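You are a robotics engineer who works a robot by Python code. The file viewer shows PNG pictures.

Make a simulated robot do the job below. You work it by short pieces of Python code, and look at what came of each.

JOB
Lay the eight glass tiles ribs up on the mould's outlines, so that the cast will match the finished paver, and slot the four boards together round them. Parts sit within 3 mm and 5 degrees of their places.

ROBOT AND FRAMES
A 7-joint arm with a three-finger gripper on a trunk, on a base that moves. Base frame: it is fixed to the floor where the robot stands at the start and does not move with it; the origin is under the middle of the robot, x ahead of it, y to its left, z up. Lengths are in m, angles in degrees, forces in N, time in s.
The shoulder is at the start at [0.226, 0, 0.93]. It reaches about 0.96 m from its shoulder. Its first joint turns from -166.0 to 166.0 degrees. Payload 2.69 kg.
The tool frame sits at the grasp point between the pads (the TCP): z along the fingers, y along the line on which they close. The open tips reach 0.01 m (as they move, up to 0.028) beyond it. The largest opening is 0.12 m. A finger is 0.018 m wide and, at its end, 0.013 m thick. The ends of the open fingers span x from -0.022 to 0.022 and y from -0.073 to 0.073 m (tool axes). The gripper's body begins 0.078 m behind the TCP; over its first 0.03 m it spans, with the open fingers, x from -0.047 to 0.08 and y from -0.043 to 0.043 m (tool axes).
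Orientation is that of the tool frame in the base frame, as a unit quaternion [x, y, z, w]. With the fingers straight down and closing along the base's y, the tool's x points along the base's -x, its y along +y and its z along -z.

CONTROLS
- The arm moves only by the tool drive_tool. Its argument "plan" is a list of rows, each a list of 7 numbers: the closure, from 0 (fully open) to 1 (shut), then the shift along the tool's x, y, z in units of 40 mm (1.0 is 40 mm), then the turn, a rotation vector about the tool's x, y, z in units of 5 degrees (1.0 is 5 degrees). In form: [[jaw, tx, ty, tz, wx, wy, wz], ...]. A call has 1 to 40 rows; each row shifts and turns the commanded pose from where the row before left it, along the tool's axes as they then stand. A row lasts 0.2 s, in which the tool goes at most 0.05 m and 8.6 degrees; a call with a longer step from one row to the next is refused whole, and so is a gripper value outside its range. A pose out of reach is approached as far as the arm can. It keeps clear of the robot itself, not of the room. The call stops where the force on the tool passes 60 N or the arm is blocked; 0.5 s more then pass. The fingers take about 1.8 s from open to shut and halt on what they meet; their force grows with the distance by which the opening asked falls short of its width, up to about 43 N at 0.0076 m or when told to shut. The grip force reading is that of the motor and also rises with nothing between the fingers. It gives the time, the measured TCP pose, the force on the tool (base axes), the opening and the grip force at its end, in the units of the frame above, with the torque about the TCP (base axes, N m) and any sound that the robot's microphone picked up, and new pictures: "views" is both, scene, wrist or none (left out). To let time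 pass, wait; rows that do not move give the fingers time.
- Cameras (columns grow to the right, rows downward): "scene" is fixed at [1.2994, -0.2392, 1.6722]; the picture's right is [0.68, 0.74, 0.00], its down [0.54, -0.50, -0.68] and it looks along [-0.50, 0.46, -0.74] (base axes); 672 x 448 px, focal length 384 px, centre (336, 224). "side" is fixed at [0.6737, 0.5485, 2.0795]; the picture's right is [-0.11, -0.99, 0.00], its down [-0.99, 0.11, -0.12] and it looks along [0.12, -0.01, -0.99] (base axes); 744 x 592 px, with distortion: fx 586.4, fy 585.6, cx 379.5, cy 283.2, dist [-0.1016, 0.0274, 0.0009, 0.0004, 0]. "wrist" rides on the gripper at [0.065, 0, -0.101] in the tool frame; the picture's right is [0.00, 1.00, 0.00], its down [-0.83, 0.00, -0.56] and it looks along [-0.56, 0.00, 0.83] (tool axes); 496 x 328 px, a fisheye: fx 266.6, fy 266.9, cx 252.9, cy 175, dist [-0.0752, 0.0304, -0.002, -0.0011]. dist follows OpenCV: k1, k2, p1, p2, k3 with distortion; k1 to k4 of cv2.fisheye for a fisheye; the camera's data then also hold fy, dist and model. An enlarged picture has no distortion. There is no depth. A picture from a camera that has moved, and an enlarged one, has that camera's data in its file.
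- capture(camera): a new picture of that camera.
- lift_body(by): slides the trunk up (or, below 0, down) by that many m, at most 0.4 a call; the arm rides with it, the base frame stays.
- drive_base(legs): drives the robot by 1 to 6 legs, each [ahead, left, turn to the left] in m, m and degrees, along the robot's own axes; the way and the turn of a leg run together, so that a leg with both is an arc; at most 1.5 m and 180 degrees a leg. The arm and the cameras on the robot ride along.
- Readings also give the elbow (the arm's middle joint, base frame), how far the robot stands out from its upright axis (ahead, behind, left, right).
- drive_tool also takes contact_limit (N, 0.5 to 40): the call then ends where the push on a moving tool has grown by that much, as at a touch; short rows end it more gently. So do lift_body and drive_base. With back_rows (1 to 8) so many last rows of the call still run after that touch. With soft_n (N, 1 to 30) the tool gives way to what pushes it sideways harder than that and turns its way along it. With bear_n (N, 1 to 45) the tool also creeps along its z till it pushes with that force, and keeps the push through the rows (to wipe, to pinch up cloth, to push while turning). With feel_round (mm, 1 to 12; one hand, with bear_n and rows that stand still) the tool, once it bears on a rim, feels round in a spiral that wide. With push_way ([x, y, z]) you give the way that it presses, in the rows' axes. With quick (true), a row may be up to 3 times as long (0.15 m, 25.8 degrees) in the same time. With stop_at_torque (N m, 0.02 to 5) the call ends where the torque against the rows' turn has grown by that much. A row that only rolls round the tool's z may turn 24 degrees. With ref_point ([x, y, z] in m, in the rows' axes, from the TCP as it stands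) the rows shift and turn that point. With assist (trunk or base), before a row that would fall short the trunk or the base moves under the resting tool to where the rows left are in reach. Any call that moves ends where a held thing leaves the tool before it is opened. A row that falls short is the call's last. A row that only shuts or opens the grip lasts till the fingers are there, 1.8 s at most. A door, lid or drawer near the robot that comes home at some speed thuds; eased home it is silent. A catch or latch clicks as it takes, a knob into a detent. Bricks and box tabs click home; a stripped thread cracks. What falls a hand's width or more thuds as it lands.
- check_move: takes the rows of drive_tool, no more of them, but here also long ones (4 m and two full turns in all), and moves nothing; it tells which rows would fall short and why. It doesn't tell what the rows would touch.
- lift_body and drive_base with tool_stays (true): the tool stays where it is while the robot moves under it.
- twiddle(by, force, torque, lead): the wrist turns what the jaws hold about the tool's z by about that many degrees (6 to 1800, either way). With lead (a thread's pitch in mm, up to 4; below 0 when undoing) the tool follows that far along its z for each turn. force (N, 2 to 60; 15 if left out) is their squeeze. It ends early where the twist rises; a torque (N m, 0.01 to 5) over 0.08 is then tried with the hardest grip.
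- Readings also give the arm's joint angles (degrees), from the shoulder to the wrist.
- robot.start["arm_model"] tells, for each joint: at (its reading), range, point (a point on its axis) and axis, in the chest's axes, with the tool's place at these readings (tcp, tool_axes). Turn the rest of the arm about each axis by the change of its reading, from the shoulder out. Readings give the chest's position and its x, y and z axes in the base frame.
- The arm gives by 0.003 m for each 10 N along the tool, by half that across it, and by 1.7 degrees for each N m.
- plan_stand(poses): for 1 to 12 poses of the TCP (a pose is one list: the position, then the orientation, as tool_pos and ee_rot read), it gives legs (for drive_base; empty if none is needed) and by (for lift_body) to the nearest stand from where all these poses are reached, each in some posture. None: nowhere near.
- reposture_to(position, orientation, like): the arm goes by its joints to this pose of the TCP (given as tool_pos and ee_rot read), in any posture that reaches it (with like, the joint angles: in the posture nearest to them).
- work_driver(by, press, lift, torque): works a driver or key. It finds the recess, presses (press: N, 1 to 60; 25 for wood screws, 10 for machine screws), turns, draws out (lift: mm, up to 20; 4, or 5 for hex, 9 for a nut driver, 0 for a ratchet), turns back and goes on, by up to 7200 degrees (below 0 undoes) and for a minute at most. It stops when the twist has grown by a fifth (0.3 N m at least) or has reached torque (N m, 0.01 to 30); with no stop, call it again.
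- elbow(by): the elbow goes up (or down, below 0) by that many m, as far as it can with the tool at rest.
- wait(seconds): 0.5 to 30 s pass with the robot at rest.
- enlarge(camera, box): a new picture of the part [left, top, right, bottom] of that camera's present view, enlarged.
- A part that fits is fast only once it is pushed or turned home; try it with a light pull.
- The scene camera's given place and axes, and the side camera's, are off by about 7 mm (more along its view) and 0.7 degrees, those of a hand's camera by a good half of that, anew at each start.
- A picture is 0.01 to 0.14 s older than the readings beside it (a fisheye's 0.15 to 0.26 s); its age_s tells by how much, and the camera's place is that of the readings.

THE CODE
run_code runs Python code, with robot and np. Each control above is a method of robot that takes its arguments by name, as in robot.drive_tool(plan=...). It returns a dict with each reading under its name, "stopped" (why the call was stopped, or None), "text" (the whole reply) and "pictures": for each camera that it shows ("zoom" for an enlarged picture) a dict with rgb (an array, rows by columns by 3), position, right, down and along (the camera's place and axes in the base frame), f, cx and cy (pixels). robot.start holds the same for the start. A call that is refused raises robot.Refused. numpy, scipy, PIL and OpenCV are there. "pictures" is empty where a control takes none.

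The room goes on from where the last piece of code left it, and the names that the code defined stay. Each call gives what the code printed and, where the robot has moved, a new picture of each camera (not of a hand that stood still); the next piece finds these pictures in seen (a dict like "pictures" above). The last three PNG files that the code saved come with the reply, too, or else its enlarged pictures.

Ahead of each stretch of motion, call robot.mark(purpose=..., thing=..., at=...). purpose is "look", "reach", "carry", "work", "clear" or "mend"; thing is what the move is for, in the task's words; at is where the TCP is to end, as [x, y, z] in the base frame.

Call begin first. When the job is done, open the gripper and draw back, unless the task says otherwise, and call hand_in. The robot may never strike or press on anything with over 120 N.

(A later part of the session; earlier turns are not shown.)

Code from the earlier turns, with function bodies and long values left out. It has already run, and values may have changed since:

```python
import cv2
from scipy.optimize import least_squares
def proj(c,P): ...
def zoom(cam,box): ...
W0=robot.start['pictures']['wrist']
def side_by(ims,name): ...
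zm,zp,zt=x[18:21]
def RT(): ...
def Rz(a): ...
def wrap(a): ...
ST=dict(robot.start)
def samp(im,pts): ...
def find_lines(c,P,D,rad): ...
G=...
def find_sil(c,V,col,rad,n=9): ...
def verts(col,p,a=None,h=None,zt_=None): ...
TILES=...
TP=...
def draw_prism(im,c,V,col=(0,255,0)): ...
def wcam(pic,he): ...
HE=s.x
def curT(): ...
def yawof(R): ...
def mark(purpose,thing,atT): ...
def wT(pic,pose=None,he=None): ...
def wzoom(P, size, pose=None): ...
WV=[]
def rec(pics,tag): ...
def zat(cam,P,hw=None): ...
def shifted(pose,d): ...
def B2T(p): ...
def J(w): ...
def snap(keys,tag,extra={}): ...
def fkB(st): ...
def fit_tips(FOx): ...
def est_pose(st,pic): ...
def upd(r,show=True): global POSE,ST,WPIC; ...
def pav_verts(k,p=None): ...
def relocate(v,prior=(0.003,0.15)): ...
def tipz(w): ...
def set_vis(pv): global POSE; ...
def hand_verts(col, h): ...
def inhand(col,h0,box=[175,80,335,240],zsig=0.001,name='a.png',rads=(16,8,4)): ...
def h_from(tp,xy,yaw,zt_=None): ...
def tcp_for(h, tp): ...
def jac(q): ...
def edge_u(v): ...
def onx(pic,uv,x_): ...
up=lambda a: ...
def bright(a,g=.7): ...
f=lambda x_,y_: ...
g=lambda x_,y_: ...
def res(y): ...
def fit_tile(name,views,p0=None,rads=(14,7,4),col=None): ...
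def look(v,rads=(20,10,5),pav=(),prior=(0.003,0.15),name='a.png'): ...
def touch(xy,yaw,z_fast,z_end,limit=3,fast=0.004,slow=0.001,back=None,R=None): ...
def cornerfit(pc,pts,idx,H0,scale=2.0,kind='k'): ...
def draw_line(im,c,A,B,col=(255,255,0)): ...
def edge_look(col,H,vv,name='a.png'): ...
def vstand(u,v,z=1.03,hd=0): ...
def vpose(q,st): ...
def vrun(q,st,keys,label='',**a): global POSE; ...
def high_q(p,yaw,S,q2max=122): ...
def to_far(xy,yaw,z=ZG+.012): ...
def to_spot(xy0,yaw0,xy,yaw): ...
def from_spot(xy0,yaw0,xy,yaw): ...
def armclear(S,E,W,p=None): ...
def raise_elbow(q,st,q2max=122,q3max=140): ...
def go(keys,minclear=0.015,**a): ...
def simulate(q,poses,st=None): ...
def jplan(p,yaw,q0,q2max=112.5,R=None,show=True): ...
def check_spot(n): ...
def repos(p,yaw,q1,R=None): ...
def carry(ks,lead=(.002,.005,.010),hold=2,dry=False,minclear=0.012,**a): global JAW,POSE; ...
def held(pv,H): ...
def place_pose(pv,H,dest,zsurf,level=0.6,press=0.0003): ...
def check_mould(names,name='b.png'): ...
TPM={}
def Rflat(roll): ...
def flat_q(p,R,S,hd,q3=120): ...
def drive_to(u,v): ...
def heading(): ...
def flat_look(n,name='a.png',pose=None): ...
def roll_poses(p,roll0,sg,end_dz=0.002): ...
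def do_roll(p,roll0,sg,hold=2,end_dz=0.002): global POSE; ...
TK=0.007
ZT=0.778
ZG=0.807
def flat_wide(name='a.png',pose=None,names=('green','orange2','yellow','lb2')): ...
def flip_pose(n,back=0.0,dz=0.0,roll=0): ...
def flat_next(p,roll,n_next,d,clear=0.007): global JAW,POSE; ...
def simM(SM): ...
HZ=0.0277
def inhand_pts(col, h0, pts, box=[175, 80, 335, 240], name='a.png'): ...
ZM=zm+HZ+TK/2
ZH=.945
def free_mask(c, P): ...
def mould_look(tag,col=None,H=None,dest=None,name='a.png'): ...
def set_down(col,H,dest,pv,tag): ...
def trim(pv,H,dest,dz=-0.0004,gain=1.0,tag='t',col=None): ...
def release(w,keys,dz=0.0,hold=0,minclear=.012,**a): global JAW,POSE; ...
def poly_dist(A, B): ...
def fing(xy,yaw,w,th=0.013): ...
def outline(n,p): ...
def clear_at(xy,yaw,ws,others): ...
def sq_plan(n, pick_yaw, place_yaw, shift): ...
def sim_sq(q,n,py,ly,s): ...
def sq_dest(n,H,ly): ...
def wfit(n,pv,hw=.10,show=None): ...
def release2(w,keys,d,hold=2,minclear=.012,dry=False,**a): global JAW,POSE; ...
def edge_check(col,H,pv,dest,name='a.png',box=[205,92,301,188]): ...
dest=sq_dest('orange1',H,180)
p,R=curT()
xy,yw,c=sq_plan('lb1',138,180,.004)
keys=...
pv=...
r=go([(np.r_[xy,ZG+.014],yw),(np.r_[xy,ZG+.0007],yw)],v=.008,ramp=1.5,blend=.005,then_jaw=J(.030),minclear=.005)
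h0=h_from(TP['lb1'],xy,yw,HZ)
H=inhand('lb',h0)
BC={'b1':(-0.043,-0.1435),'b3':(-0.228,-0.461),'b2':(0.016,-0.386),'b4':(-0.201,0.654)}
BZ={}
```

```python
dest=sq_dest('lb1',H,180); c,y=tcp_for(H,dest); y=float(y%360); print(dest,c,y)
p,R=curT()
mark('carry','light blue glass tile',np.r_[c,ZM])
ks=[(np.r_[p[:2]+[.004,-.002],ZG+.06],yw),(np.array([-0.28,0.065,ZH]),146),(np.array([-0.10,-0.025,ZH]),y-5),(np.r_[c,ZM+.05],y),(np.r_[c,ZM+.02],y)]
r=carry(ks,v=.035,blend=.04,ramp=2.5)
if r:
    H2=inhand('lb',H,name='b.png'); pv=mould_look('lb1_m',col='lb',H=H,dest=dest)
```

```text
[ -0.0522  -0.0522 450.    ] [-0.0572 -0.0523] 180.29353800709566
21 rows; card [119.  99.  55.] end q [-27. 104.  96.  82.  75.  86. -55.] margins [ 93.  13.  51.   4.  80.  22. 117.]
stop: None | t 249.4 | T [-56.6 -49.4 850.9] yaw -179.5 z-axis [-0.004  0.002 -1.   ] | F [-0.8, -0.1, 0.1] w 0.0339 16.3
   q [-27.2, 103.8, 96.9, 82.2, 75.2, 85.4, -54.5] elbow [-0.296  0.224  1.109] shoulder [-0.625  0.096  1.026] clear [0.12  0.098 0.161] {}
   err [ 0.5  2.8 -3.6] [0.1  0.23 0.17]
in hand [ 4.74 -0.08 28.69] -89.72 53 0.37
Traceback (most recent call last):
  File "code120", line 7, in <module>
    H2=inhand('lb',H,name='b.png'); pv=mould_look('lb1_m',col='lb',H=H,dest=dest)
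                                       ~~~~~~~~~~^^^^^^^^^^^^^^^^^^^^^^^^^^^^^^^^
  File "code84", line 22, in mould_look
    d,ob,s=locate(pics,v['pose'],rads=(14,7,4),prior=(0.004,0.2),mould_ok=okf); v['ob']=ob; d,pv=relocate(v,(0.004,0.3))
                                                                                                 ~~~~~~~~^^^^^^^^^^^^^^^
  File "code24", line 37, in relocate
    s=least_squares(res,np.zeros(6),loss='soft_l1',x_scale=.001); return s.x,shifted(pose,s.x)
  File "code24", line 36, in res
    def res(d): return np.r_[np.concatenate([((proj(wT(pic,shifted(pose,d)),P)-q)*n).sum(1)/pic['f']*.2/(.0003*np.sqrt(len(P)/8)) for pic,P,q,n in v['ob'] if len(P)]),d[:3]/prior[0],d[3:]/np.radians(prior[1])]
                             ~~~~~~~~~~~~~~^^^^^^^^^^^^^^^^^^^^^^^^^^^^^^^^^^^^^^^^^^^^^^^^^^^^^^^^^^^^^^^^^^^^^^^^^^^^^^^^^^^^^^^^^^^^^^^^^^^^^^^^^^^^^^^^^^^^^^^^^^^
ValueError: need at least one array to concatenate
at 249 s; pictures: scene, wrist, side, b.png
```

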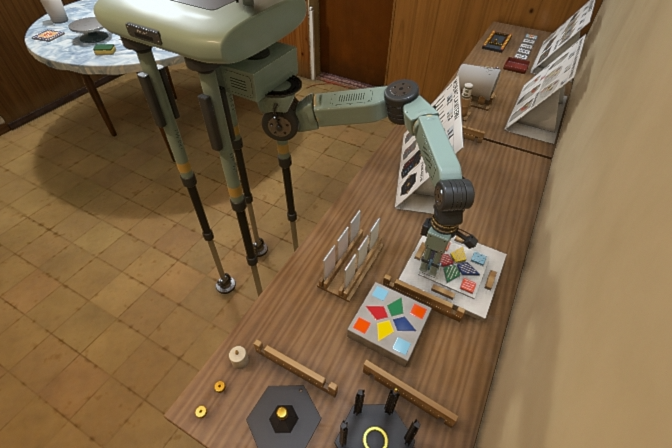

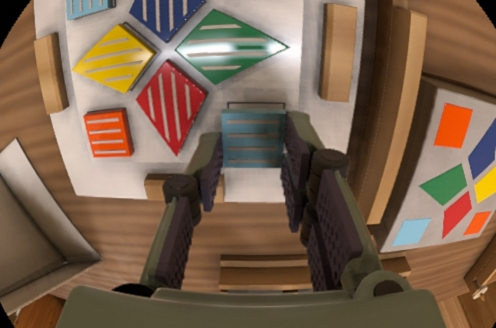

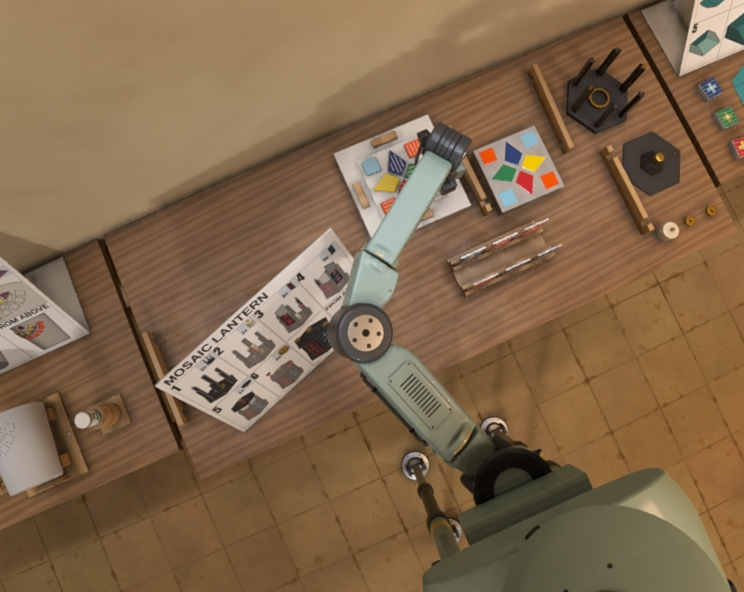

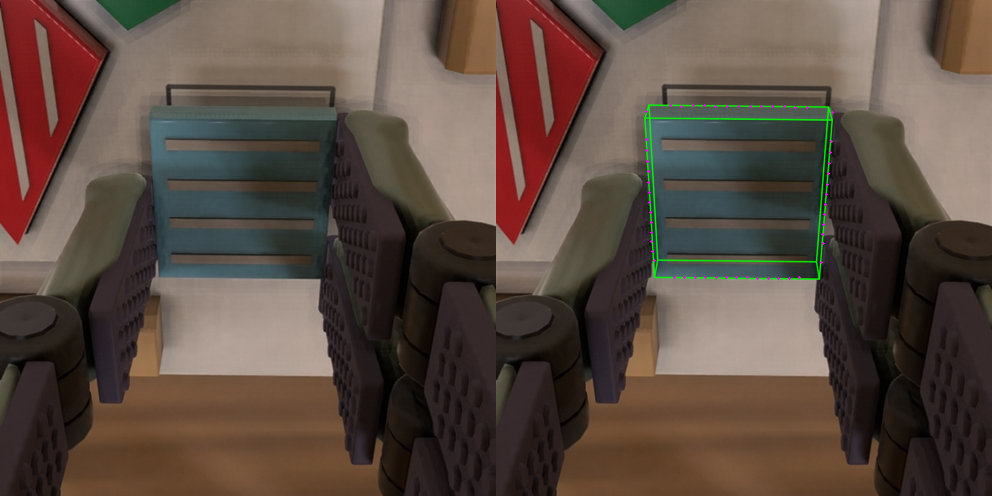

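```python
def hand_mask(pic,P,c,w=None,extra=[]):
    # points of the scene not hidden by the fingers or by what they hold
    w=ST['opening'] if (w is None and 'opening' in ST) else (w or .034)
    cw=wcam(pic,HE); uv=proj(c,P); ok=np.ones(len(P),bool)
    bx=lambda x0,x1,y0,y1,z0,z1: np.array([[x,y,z] for x in (x0,x1) for y in (y0,y1) for z in (z0,z1)])
    Vs=[bx(-.012,.012,-w/2-.017,-w/2+.001,-.015,.034),bx(-.025,.025,w/2-.001,w/2+.017,-.015,.034),bx(-.015,.015,-w/2-.026,-w/2,-.07,-.005),bx(-.028,.028,w/2,w/2+.026,-.07,-.005),bx(-.045,.03,-.07,.07,-.09,-.075)]+list(extra)
    for V in Vs:
        if ((V-cw['position'])@cw['along']).min()<=.002: continue
        hull=cv2.convexHull(proj(cw,V).astype(np.float32)); ok&=np.array([cv2.pointPolygonTest(hull,(float(a),float(b)),True)<-4 for a,b in uv])
    return ok
def tile_look(tag,extra=[],name='a.png',prior=(0.004,0.3),rads=(16,8,5),occ=[]):
    pC=est_pose(ST,WPIC); pose=(B2T(pC[0]),RT().T@pC[1]); c0=wT(W0,pose); pics={}
    for n,p in TPM.items():
        P=np.r_[p[:2],zm+.004]
        if (P-c0['position'])@c0['along']<.02: continue
        u,v_=proj(c0,P)[0]
        if 8<u<488 and 8<v_<290: pics[n]=wzoom(P,.085,pose)
    v=rec(pics,tag); v['poseC']=pC; d=np.zeros(6)
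    for rad in rads:
        ob=[]
        for n,pic in pics.items():
            c=wT(pic,shifted(pose,d)); V=verts(TILES[n][0],TPM[n],zt_=zm); I,J_,T,q,nn,ok=find_sil(c,V,TILES[n][0],rad,11); P=V[I]*(1-T)+V[J_]*T
            ok&=hand_mask(pic,P,c,extra=extra)
            for B in occ:
                hull=cv2.convexHull(proj(c,B).astype(np.float32)); ok&=np.array([cv2.pointPolygonTest(hull,(float(a),float(b)),True)<-6 for a,b in proj(c,P)])
            ob.append((pic,P[ok],q[ok],nn[ok]))
        def res(d): return np.r_[np.concatenate([((proj(wT(pic,shifted(pose,d)),P)-q)*n).sum(1)/pic['f']*.15/.0003/2 for pic,P,q,n in ob if len(P)]),d[:3]/prior[0],d[3:]/np.radians(prior[1])]
        s=least_squares(res,d,loss='cauchy',f_scale=max(rad/12,.6),x_scale=.001); d=s.x
    v['ob']=ob; pv=shifted(pose,d); v['pv']=pv
    print('vision-reading',np.round(d[:3]*1000,1),np.round(np.degrees(d[3:]),2),'pose',np.round(pv[0]*1000,1),'yaw %.2f'%yawof(pv[1]),np.round(pv[1][:,2],4),{n:len(a[1]) for n,a in zip(pics,ob)},'res %.2f mm'%(np.median(abs(s.fun))*.6))
    if name:
        pic=zoom('wrist',[40,0,456,275]); im=pic['rgb'].copy(); c=wT(pic,pv)
        for n,p in TPM.items(): draw_prism(im,c,verts(TILES[n][0],p,zt_=zm),(255,0,255))
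        side_by([im],name)
    return pv
print([k for k in ST.keys()])
def held_print(pv,H,dest):
    P,ang=held(pv,H); print('held tile at',np.round(P*1000,1),round(ang,1),' off by',np.round((P[:2]-dest[:2])*1000,1),round(float(wrap(ang-dest[2])),1),' gap',round((P[2]-TK/2-zm)*1000,1))
pv=tile_look('lb1_m',extra=[hand_verts('lb',H)]); held_print(pv,H,dest)
pic=edge_check('lb',H,pv,dest,name='b.png')
```

```text
['stopped', 'text', 'clock', 'tool_pos', 'ee_rot', 'contact_force', 'mean force', 'ft_torque', 'gripper_width', 'finger_force', 'joint angles', 'elbow', "joints allow a turn about the tool's z of", 'trunk travel left (down, up)', 'robot x, y, heading', 'stands out', 'chest position', 'chest axes', 'pictures']
vision-reading [ 1.9 -1.   2.5] [-0.96  0.47 -0.08] pose [-54.7 -50.4 853.4] yaw -179.62 [-0.0122 -0.0152 -0.9998] {'red': 33, 'green': 46, 'yellow': 46, 'orange2': 23} res 0.12 mm
held tile at [-50.1 -50.8 825.5] 90.1  off by [2.1 1.4] 0.1  gap 18.7
at 249 s; pictures: a.png, b.png
```

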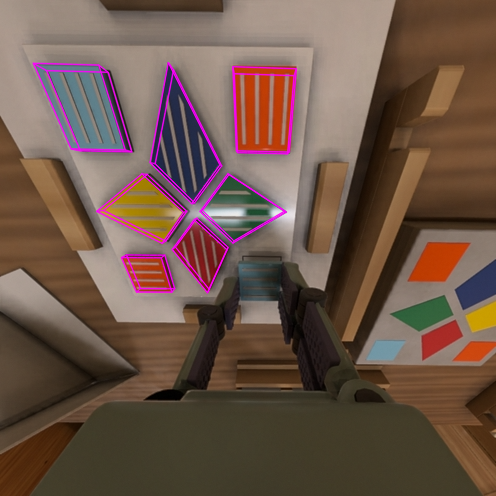

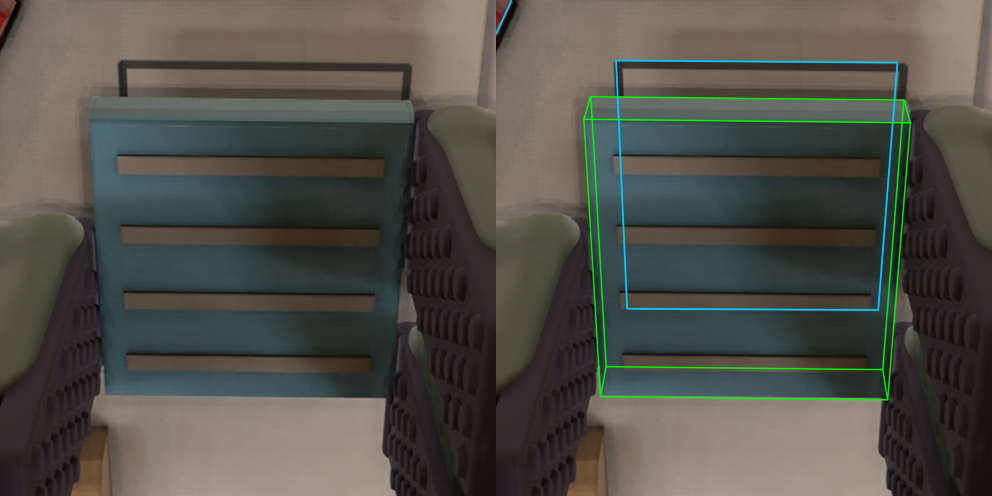

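```python
def tile_look(tag,extra=[],name='a.png',prior=(0.004,0.08),rads=(16,8,5),occ=[],line=None):
    pC=est_pose(ST,WPIC); pose=(B2T(pC[0]),RT().T@pC[1]); c0=wT(W0,pose); pics={}; w=ST['gripper_width']
    for n,p in TPM.items():
        P=np.r_[p[:2],zm+.004]
        if (P-c0['position'])@c0['along']<.02: continue
        u,v_=proj(c0,P)[0]
        if -15<u<511 and -15<v_<290:
            try: pics[n]=wzoom(P,.085,pose)
            except Exception: pass
    if line is not None: pics['line']=zoom('wrist',[195,70,315,190])
    v=rec(pics,tag); v['poseC']=pC; d=np.zeros(6)
    for rad in rads:
        ob=[]
        for n,pic in pics.items():
            c=wT(pic,shifted(pose,d))
            if n=='line':
                a,b=G[0],np.array(line[:2]); cs_=np.array([[a,a],[-a,a],[-a,-a],[a,-a]])+b; t=np.linspace(.04,.96,24)[:,None]
                P=np.concatenate([np.c_[cs_[i]*(1-t)+cs_[(i+1)%4]*t,np.full(24,zm)] for i in range(4)]); D=np.concatenate([np.tile(np.r_[(cs_[(i+1)%4]-cs_[i])/(2*a),0],(24,1)) for i in range(4)])
                q,nn,ok=find_lines(c,P,D,rad)
            else:
                V=verts(TILES[n][0],TPM[n],zt_=zm); I,J_,T,q,nn,ok=find_sil(c,V,TILES[n][0],rad,11); P=V[I]*(1-T)+V[J_]*T
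            ok&=hand_mask(pic,P,c,w,extra=extra)
            for B in occ:
                hull=cv2.convexHull(proj(c,B).astype(np.float32)); ok&=np.array([cv2.pointPolygonTest(hull,(float(a),float(b)),True)<-6 for a,b in proj(c,P)])
            ob.append((pic,P[ok],q[ok],nn[ok],1.0 if n=='line' else .35))
        def res(d): return np.r_[np.concatenate([((proj(wT(pic,shifted(pose,d)),P)-q)*n).sum(1)/pic['f']*.15/.0003*k for pic,P,q,n,k in ob if len(P)]),d[:3]/prior[0],d[3:]/np.radians(prior[1])]
        s=least_squares(res,d,loss='soft_l1',f_scale=1,x_scale=.001); d=s.x
    v['ob']=[o[:4] for o in ob]; pv=shifted(pose,d); v['pv']=pv
    print('vision-reading',np.round(d[:3]*1000,1),np.round(np.degrees(d[3:]),2),'pose',np.round(pv[0]*1000,1),'yaw %.2f'%yawof(pv[1]),np.round(pv[1][:,2],4),{n:len(a[1]) for n,a in zip(pics,ob)},'res %.2f mm'%(np.median(abs(s.fun))*.3/.35))
    if name:
        pic=zoom('wrist',[90,0,400,260]); im=pic['rgb'].copy(); c=wT(pic,pv)
        for n,p in TPM.items(): draw_prism(im,c,verts(TILES[n][0],p,zt_=zm),(255,0,255))
        side_by([im],name)
    return pv
pv=tile_look('lb1_m',extra=[hand_verts('lb',H)],line=dest); held_print(pv,H,dest)
pic=edge_check('lb',H,pv,dest,name='b.png')
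```

```text
vision-reading [ 1.5 -1.7  0.8] [-0.07  0.16 -0.15] pose [-55.2 -51.2 851.7] yaw -179.69 [-0.0067  0.0004 -1.    ] {'red': 32, 'green': 46, 'blue': 35, 'yellow': 46, 'lb2': 46, 'orange2': 22, 'line': 0} res 0.34 mm
held tile at [-50.4 -51.1 823.7] 90.0  off by [1.8 1.1] 0.0  gap 16.9
at 249 s; pictures: a.png, b.png
```

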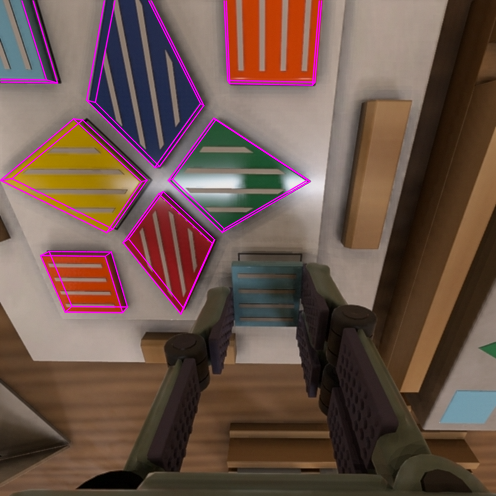

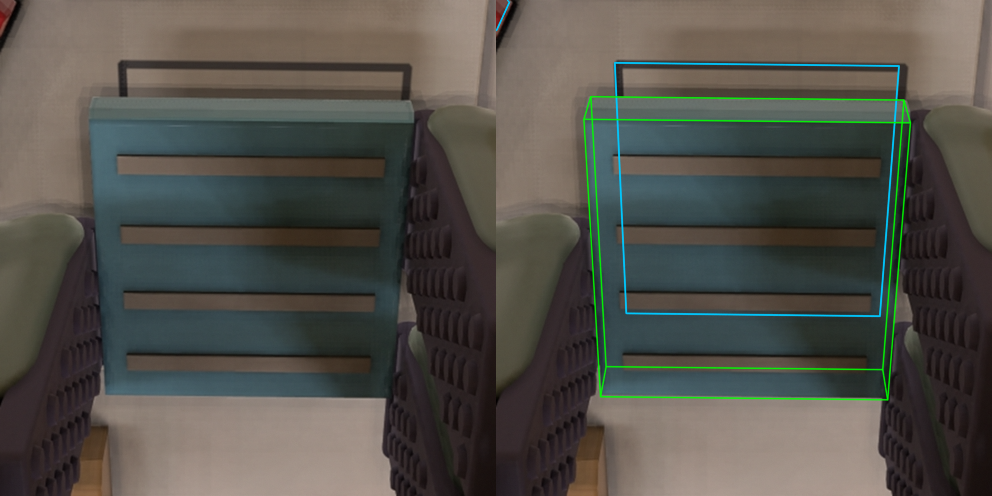

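```python
pv=(pv[0]+[.00025,.0004,0],pv[1]); set_vis(pv); pt,Rt=place_pose(pv,H,dest,zm,press=-0.0003)
r=go([(pt+[0,0,.005],Rt),(pt,Rt)],v=.004,ramp=1,blend=.002,hold=2,minclear=.005)
pv=tile_look('lb1_m2',extra=[hand_verts('lb',H)]); held_print(pv,H,dest)
pic=edge_check('lb',H,pv,dest,name='b.png')
```

```text
held at [-50.1 -50.7 823.7] 90.0 off by [2.1 1.5] 0.0 gap 16.9
stop: None | t 251.1 | T [-57.8 -52.7 833.8] yaw -179.6 z-axis [ 0.005  0.005 -1.   ] | F [0.1, -0.6, 0.1] w 0.0339 17.3
   q [-27.0, 102.9, 98.1, 83.3, 76.6, 83.8, -55.6] elbow [-0.29  0.22  1.1 ] shoulder [-0.625  0.096  1.026] clear [0.112 0.092 0.164] {}
   8 rows, err [-0.7 -0.5 -1.2] [ 0.3  -0.43  0.14] mean F [-0.13, 0.48, -0.56]
vision-reading [ 0.3 -1.3  1.1] [-0.1   0.28  0.04] pose [-57.6 -54.  834.9] yaw -179.52 [-0.0001  0.0036 -1.    ] {'red': 30, 'green': 46, 'blue': 29, 'yellow': 46, 'lb2': 45, 'orange2': 22} res 0.33 mm
held tile at [-52.6 -53.8 807. ] 90.2  off by [-0.4 -1.7] 0.2  gap 0.2
at 251 s; pictures: scene, wrist, side, a.png, b.png
```

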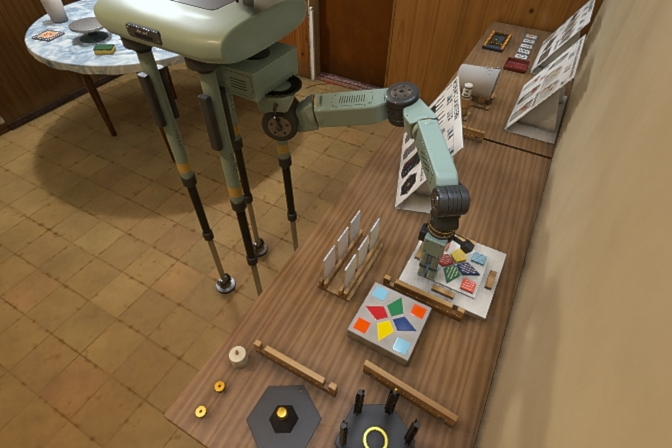

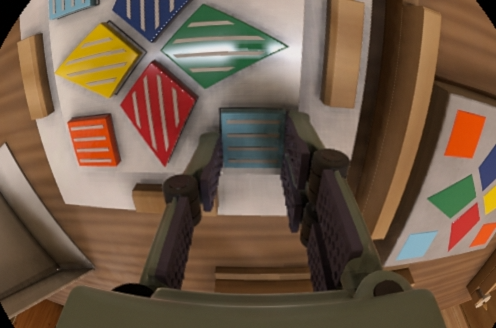

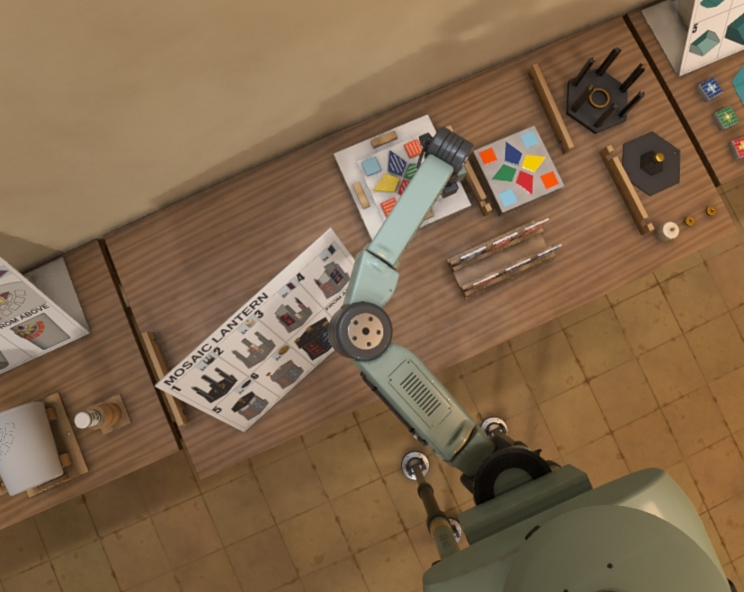

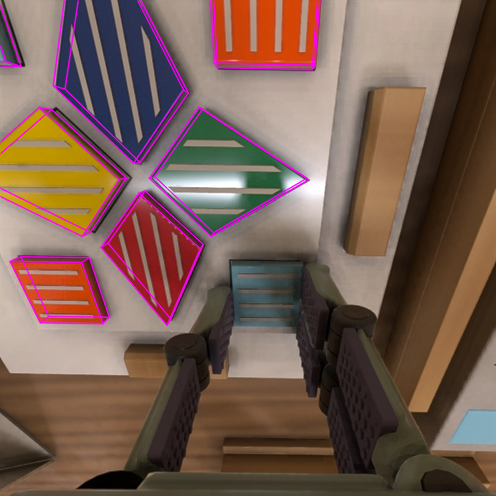

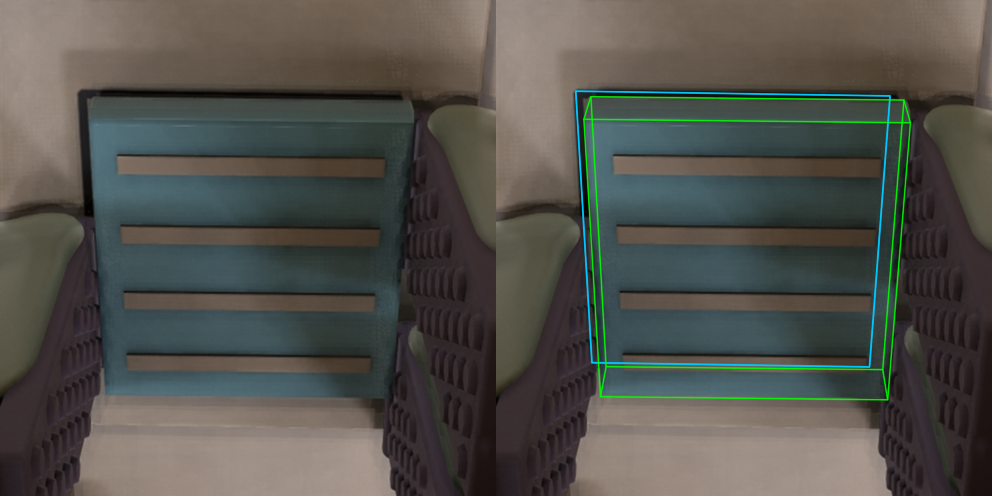

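```python
pvL=(pv[0]+[.00025,.0004,0],pv[1])
WA={'notch':wzoom([0.042,-0.1435,0.81],.08,pvL),'stop':wzoom([0.0,-0.095,0.805],.09,pvL),'near':wzoom([-0.125,-0.1435,0.81],.08,pvL),'stopL':wzoom([0.0,0.095,0.805],.10,pvL)}
side_by([WA['notch']['rgb'],WA['stop']['rgb'],WA['near']['rgb']],'a.png')
side_by([BZ['b2'][0]['rgb'],BZ['b2'][1]['rgb']],'b.png'); side_by([BZ['b4'][0]['rgb']],'c.png')
```

```text
at 251 s; pictures: a.png, b.png, c.png
```

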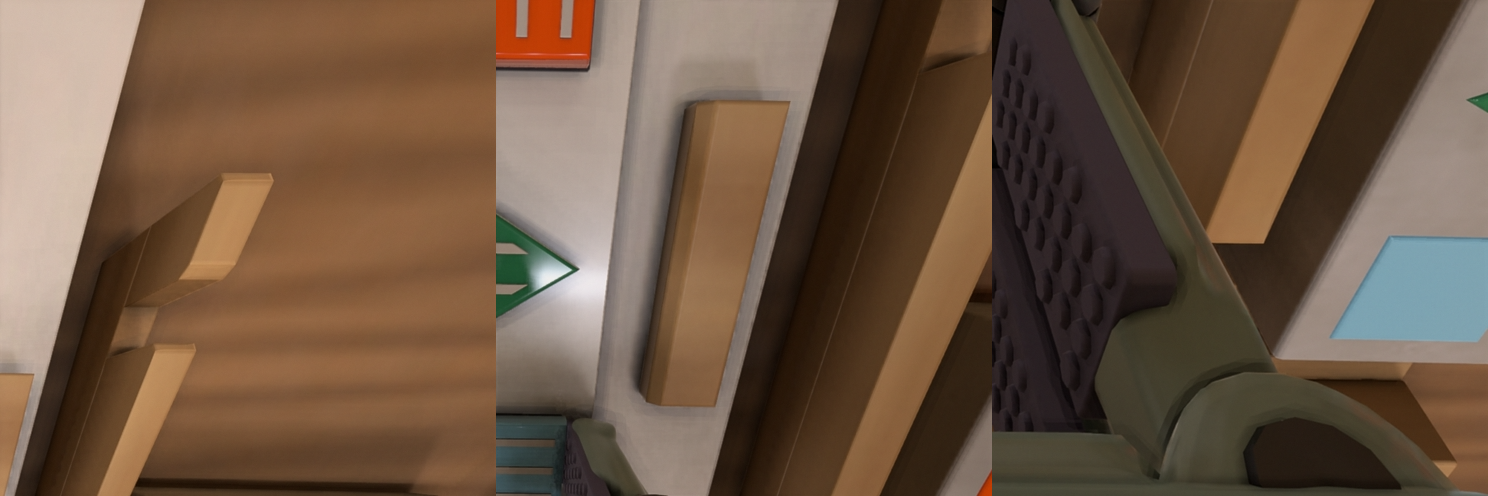

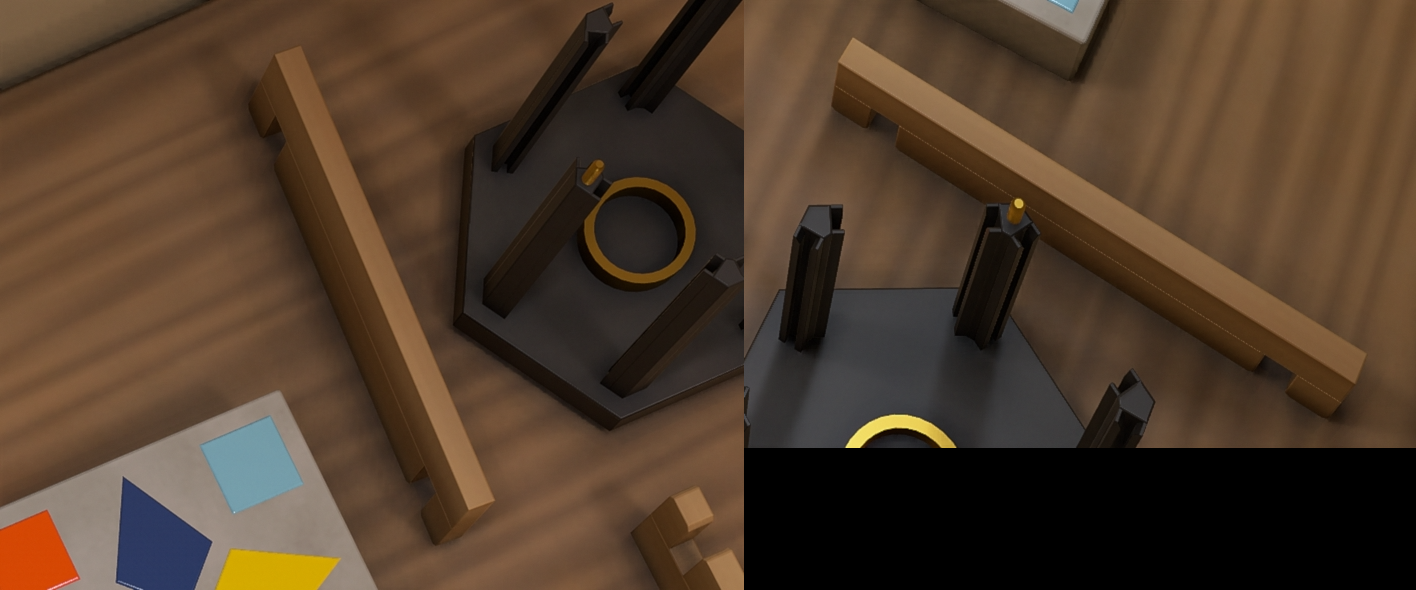

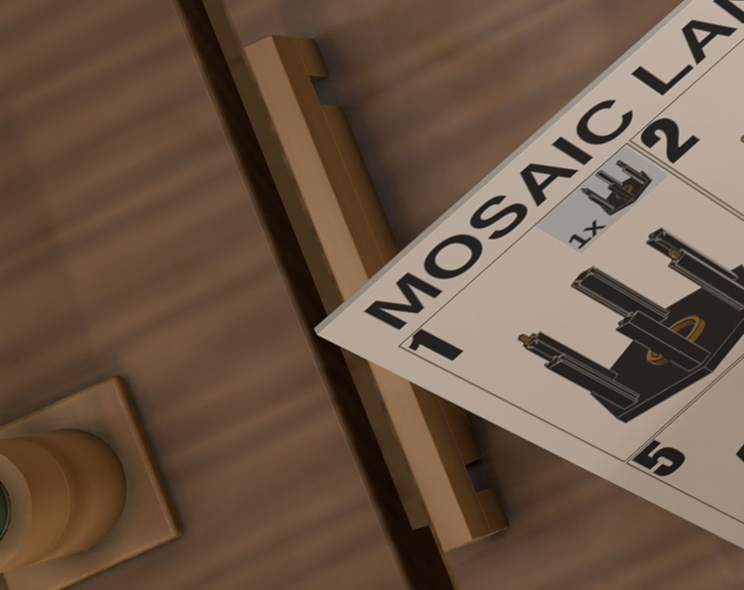

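```python
from scipy.ndimage import gaussian_filter1d
BD=np.array([0.216,0.012,0.044,0.0845,0.0135])   # length, thickness, height, slot centre, slot width
BP={'b1':np.array([-0.043,-0.1435,0.]),'b3':np.array([-0.228,-0.461,0.]),'b2':np.array([0.016,-0.386,-3.6]),'b4':np.array([-0.201,0.654,0.])}
UP={'b1':True,'b3':True,'b2':False,'b4':False}
def board_edges(D,up):
    # (A,B,normals of the two faces) in the board frame, z from its bottom
    L,t,h,a,nw=D; L2=L/2; t2=t/2; xi=a-nw/2; xo=a+nw/2; E=[]; Z=np.array([0,0,1.]); X=np.array([1.,0,0])
    zs,zo=(h,0) if up else (0,h); zs2=(h-.004) if up else .004; sg=1 if up else -1
    for s in (-1,1):
        y=s*t2; Y=np.array([0,s,0.])
        E.append(([-xi+.004,y,zs],[xi-.004,y,zs],Y,sg*Z)); E.append(([-L2+.002,y,zo],[L2-.002,y,zo],Y,-sg*Z))
        for e in (-1,1):
            E.append(([e*(xo+.003),y,zs],[e*(L2-.002),y,zs],Y,sg*Z))
            E.append(([e*L2,y,.003],[e*L2,y,h-.003],Y,e*X))
            E.append(([e*xi,y,h/2+sg*.002],[e*xi,y,zs2],Y,None)); E.append(([e*xo,y,h/2+sg*.002],[e*xo,y,zs2],Y,None))
            E.append(([e*(xi+.002),y,h/2],[e*(xo-.002),y,h/2],Y,None))
    for e in (-1,1):
        E.append(([e*L2,-t2+.0015,h],[e*L2,t2-.0015,h],e*X,Z)); E.append(([e*L2,-t2+.0015,0],[e*L2,t2-.0015,0],e*X,None))
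    return E
def seg_pts(E,R,o,c,step=.004):
    P=[];Dv=[];K=[]
    for k,(A,B,n1,n2) in enumerate(E):
        A=np.array(A,float);B=np.array(B,float); M=R@((A+B)/2)+o; w=c['position']-M; w/=np.linalg.norm(w)
        f1=(R@n1)@w; f2=-1 if n2 is None else (R@n2)@w
        if max(f1,f2)<.08 or (abs(f1)<.05 or abs(f2)<.05): continue
        m=max(3,int(np.linalg.norm(B-A)/step)); m=min(m,14)
        for t in (np.arange(m)+.5)/m: K.append((k,t))
    return K
def seg_eval(E,K,R,o):
    A=np.array([E[k][0] for k,t in K],float);B=np.array([E[k][1] for k,t in K],float);T=np.array([t for k,t in K])[:,None]
    d=(B-A)/np.linalg.norm(B-A,axis=1)[:,None]; return (A*(1-T)+B*T)@R.T+o,d@R.T
def find_edge(c,P,Dv,rad,thr=1.2):
    uv=proj(c,P); t=proj(c,P+Dv*1e-3)-uv; t/=np.linalg.norm(t,axis=1)[:,None]; nn=np.c_[t[:,1],-t[:,0]]
    s=np.arange(-rad-3,rad+3.01,.5); Hh,W=c['rgb'].shape[:2]
    pr=np.mean([samp(c['rgb'],uv[:,None]+nn[:,None]*s[None,:,None]+t[:,None]*k) for k in (-3,-1.5,0,1.5,3)],0)
    g=np.linalg.norm(gaussian_filter1d(pr.astype(float),2.0,axis=1,order=1),axis=-1); g[:,:6]=0; g[:,-6:]=0
    gw=g*np.exp(-.5*(s/(rad*1.0))**2); i=np.clip(gw.argmax(1),1,len(s)-2); ar=np.arange(len(i)); y0,y1,y2=g[ar,i-1],g[ar,i],g[ar,i+1]
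    off=s[i]+0.5*np.clip(0.5*(y0-y2)/(y0-2*y1+y2-1e-12),-1,1)
    ok=(uv[:,0]>rad+3)&(uv[:,0]<W-rad-3)&(uv[:,1]>rad+3)&(uv[:,1]<Hh-rad-3)&(y1>thr)&(i>6)&(i<len(s)-7)&(((P-c['position'])@c['along'])>.01)
    return uv+nn*off[:,None],nn,ok
def draw_edges(im,c,E,R,o,col=(0,255,0)):
    for k in sorted(set(k for k,t in seg_pts(E,R,o,c))):
        A,B=[R@np.array(x,float)+o for x in E[k][:2]]; Pn=A+(B-A)*np.linspace(0,1,8)[:,None]; Pn=Pn[((Pn-c['position'])@c['along'])>.01]
        if len(Pn)>1: cv2.polylines(im,[np.round((proj(c,Pn)-.5)*16).clip(-1e6,1e6).astype(np.int32)],False,col,1,cv2.LINE_AA,4)
def fit_boards(names,rads=(10,6,4,3),free=True):
    global BD
    x=np.r_[BD,np.concatenate([BP[n] for n in names])]; D0=BD.copy()
    for rad in rads:
        ob=[]
        for i,n in enumerate(names):
            p=x[5+3*i:8+3*i]; E=board_edges(x[:5],UP[n])
            for c in BZ[n]:
                K=seg_pts(E,Rz(p[2]),np.r_[p[:2],ZT],c); P,Dv=seg_eval(E,K,Rz(p[2]),np.r_[p[:2],ZT]); q,nn,ok=find_edge(c,P,Dv,rad)
                ob.append((i,n,c,[k for k,o in zip(K,ok) if o],q[ok],nn[ok]))
        def res(x):
            out=[(x[:5]-D0)/(.01 if free else 1e-5)]
            for i,n,c,K,q,nn in ob:
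                p=x[5+3*i:8+3*i]; P,_=seg_eval(board_edges(x[:5],UP[n]),K,Rz(p[2]),np.r_[p[:2],ZT]); out.append(((proj(c,P)-q)*nn).sum(1))
            return np.concatenate(out)
        s=least_squares(res,x,loss='cauchy',f_scale=max(rad/4,.7),x_scale=np.r_[[.001]*5,[.001,.001,1]*len(names)]); x=s.x
    BD=x[:5]
    for i,n in enumerate(names): BP[n]=x[5+3*i:8+3*i]
    print('dims',np.round(BD*1000,2),{n:np.round(BP[n]*[1000,1000,1],1).tolist() for n in names},np.median(abs(s.fun)))
fit_boards(['b1','b2','b3','b4'])
def show_b(n,name):
    ims=[]
    for c in BZ[n]:
        im=c['rgb'].copy(); draw_edges(im,c,board_edges(BD,UP[n]),Rz(BP[n][2]),np.r_[BP[n][:2],ZT]); ims.append(im)
    return ims
side_by(show_b('b1',0),'a.png'); side_by(show_b('b3',0),'b.png'); side_by(show_b('b2',0)[:1]+show_b('b4',0),'c.png')
```

```text
dims [216.33  12.12  45.23  84.62  12.78] {'b1': [-42.5, -143.1, 0.4], 'b2': [16.3, -386.0, -3.5], 'b3': [-227.9, -461.4, 0.5], 'b4': [-201.1, 653.8, 0.5]} 0.29228670100779097
at 251 s; pictures: a.png, b.png, c.png
```

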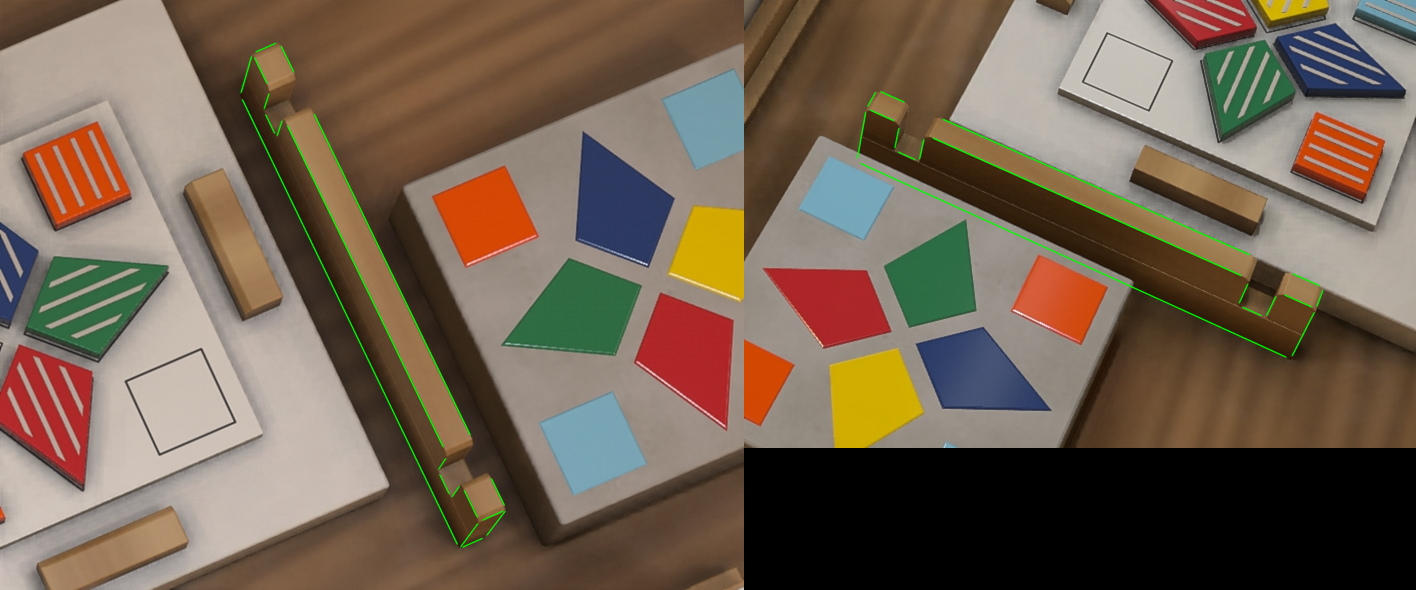

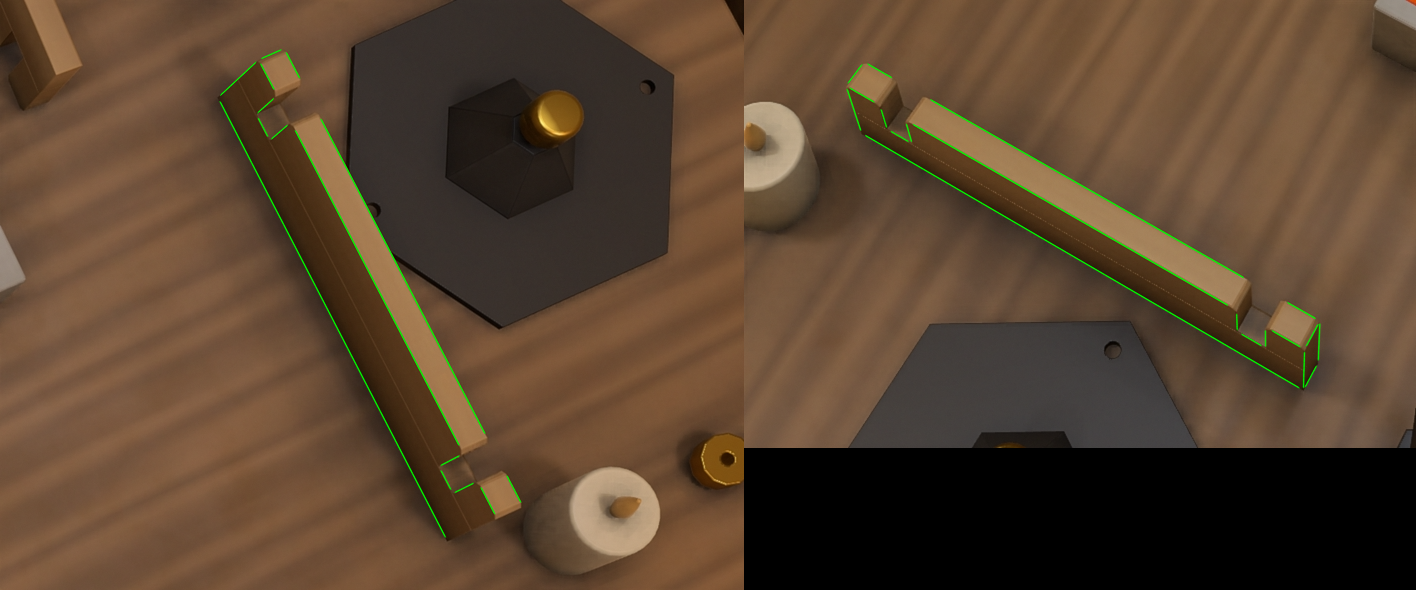

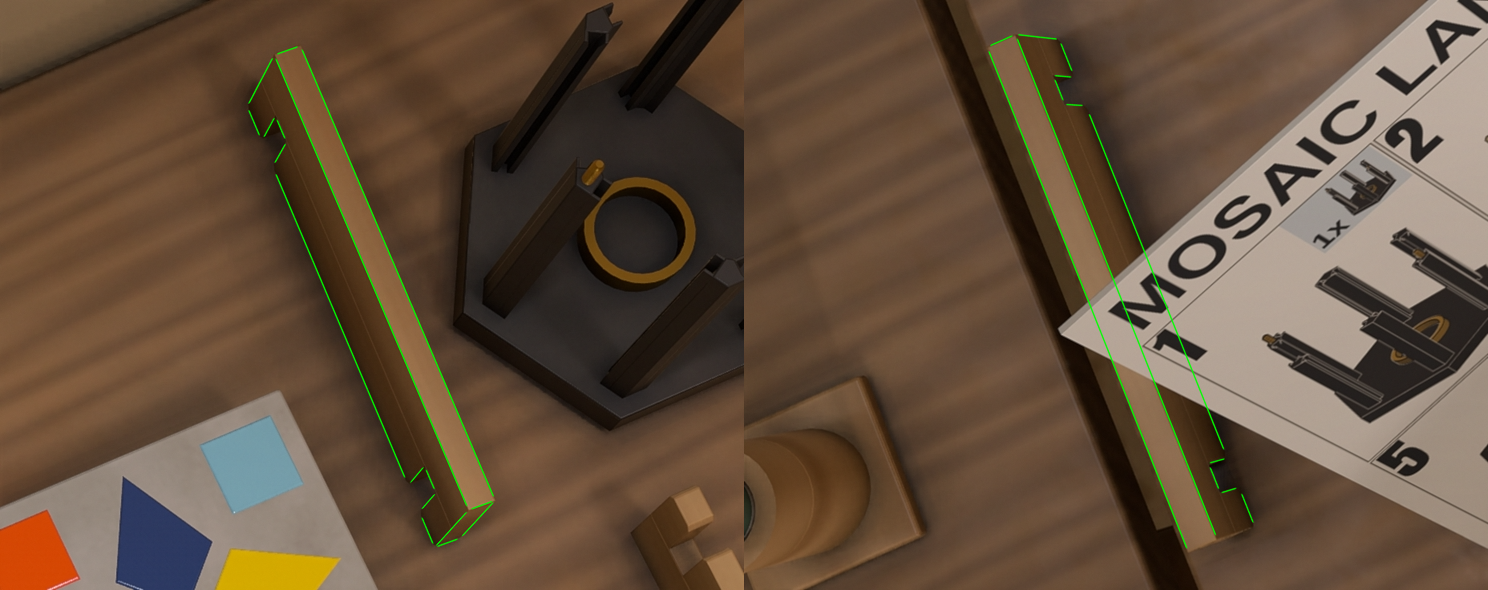

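```python
MD=np.array([0.078,0.797,0.0915,0.106,0.029,0.817,0.003,0.003,0.118])  # plate half, base top z, stop inner, stop outer, stop half length, stop top z, chamfer w, chamfer h, base half
def mould_edges(M):
    hp,zb,y0,y1,ls,zs,cw,ch,hb=M; E=[]; Z=np.array([0,0,1.])
    for k in range(4):
        Q=Rz(90*k); X=Q[:,0]; Y=Q[:,1]; nc=(-Y*ch+Z*cw)/np.hypot(cw,ch); f=lambda *a: Q@np.array(a,float)
        E.append((f(-hp+.003,hp,zm),f(-.002,hp,zm),Y,Z)); E.append((f(.002,hp,zm),f(hp-.003,hp,zm),Y,Z))
        E.append((f(-hb+.003,hb,zb),f(-ls-.01,hb,zb),Y,Z)); E.append((f(ls+.01,hb,zb),f(hb-.003,hb,zb),Y,Z))
        E.append((f(-ls+.002,y1,zs),f(ls-.002,y1,zs),Y,Z)); E.append((f(-ls+.002,y0+cw,zs),f(ls-.002,y0+cw,zs),nc,Z))
        E.append((f(-ls+.002,y0,zs-ch),f(ls-.002,y0,zs-ch),nc,-Y)); E.append((f(-ls+.002,y0,zb),f(ls-.002,y0,zb),-Y,None)); E.append((f(-ls+.002,y1,zb),f(ls-.002,y1,zb),Y,None))
        for e in (-1,1):
            E.append((f(e*ls,y0+cw+.001,zs),f(e*ls,y1-.001,zs),e*X,Z)); E.append((f(e*ls,y0+.001,zb),f(e*ls,y1-.001,zb),e*X,None))
            E.append((f(e*ls,y0,zb+.002),f(e*ls,y0,zs-ch-.001),e*X,-Y)); E.append((f(e*ls,y1,zb+.002),f(e*ls,y1,zs-.001),e*X,Y))
    return E
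MV=[]
for v in WV:
    if 'mould1' in v['pics'] and 'ob' in v and sum(len(o[1]) for o in v['ob'])>55:
        d,pv_=relocate(v,(0.004,0.3)); MV.append((v,pv_))
print([(v['tag']) for v,_ in MV])
views=[]
for v,pv_ in MV:
    if v['tag'] in ('blue_t2','yellow_m2','lb2_m','or2_m') or v['tag'].startswith(('red','green')):
        for k,pic in v['pics'].items():
            if k.startswith('mould'): views.append((v['tag']+k,wT(pic,pv_),pic,v['st']['gripper_width']))
for k in ('stop','stopL'): views.append((k,wT(WA[k],pvL),WA[k],.034))
print(len(views))
I3=np.eye(3); O=np.zeros(3)
ims=[]
for t,c,pic,w in views:
    if t in ('lb2_mmould1','blue_t2mould1','stop'):
        im=pic['rgb'].copy(); draw_edges(im,c,mould_edges(MD),I3,O); ims.append(im)
side_by(ims,'a.png')
```

```text
['M1', 'M2', 'M4', 'M5', 'M6', 'M8', 'M9', 'blue_t2', 'yellow_m', 'yellow_m2', 'yellow_m3', 'lb2_m', 'lb2_m2', 'lb2_t']
14
at 251 s; pictures: a.png
```

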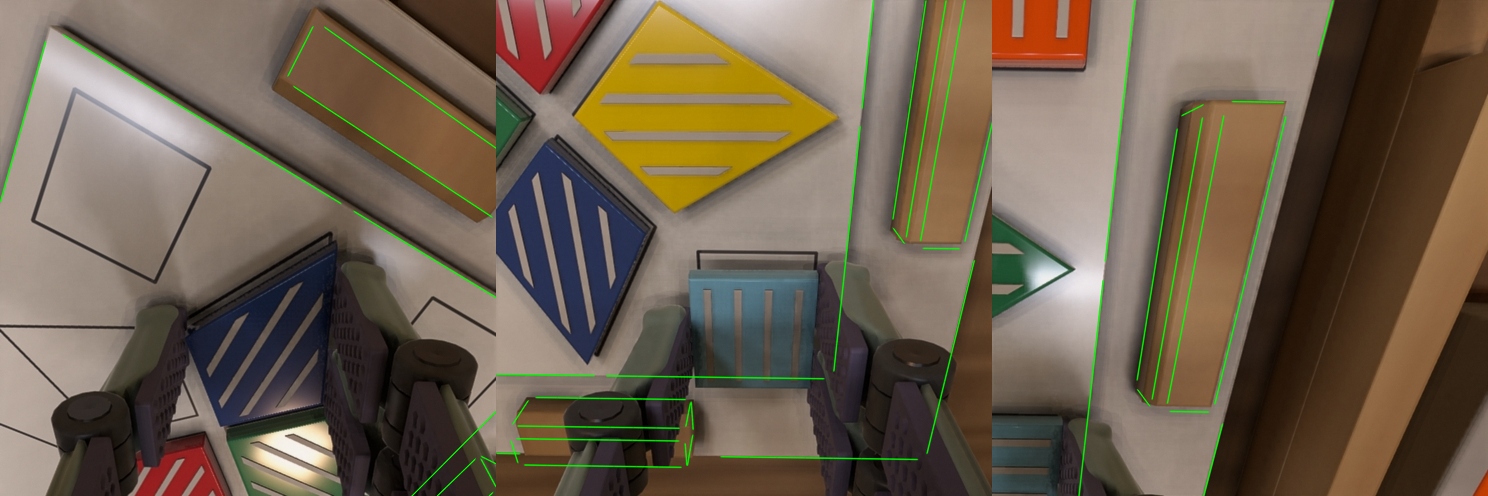

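```python
views=[]
for v,pv_ in MV:
    if v['tag'] in ('M1','M2','M5','M8','blue_t2','yellow_m2','lb2_m','lb2_t'):
        for k,pic in v['pics'].items():
            if k.startswith('mould'): views.append((v['tag']+k,wT(pic,pv_),pic,v['st']['gripper_width']))
for k in ('stop','stopL'): views.append((k,wT(WA[k],pvL),WA[k],.034))
for c in BZ['b1']: views.append(('fixed',c,None,0))
def fit_mould(M0,rads=(9,6,4,3)):
    x=M0.copy()
    for rad in rads:
        ob=[]; E=mould_edges(x)
        for t,c,pic,w in views:
            K=seg_pts(E,I3,O,c); P,Dv=seg_eval(E,K,I3,O); fr=((P-c['position'])@c['along'])>.02; K=[k for k,o in zip(K,fr) if o]; P=P[fr]; Dv=Dv[fr]
            q,nn,ok=find_edge(c,P,Dv,rad if pic is not None else max(rad/2,2))
            if pic is not None: ok&=hand_mask(pic,P,c,w,extra=[np.array([[x_,y_,z_] for x_ in(-.035,.04) for y_ in(-.02,.02) for z_ in(.023,.033)])])
            if ok.sum(): ob.append((c,[k for k,o in zip(K,ok) if o],q[ok],nn[ok]))
        def res(y):
            E=mould_edges(y); return np.concatenate([(y-M0)/.003]+[((proj(c,seg_eval(E,K,I3,O)[0])-q)*nn).sum(1) for c,K,q,nn in ob])
        s=least_squares(res,x,loss='cauchy',f_scale=max(rad/4,.8),x_scale=.001); x=s.x; print(np.round(x*1000,2),len(s.fun),np.round(np.median(abs(s.fun)),2))
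    return x
MD=fit_mould(np.array([0.078,0.797,0.091,0.1065,0.030,0.813,0.003,0.003,0.118]))
ims=[]
for t,c,pic,w in views:
    if t in ('lb2_mmould3','blue_t2mould1','stop'):
        im=pic['rgb'].copy(); draw_edges(im,c,mould_edges(MD),I3,O); ims.append(im)
side_by(ims,'a.png')
ims=[]
for c in BZ['b1']:
    im=c['rgb'].copy(); draw_edges(im,c,mould_edges(MD),I3,O); ims.append(im)
side_by(ims,'b.png')
```

```text
[ 78.06 796.96  91.38 108.35  30.14 809.5    2.83   2.84 118.  ] 2519 0.38
[ 78.05 796.95  91.39 108.42  30.17 809.22   2.87   2.59 118.  ] 2763 0.38
[ 78.05 796.96  91.38 108.4   30.17 809.24   2.87   2.59 117.98] 2810 0.37
[ 78.04 796.97  91.38 108.4   30.17 809.27   2.88   2.6  117.98] 2806 0.36
at 251 s; pictures: a.png, b.png
```

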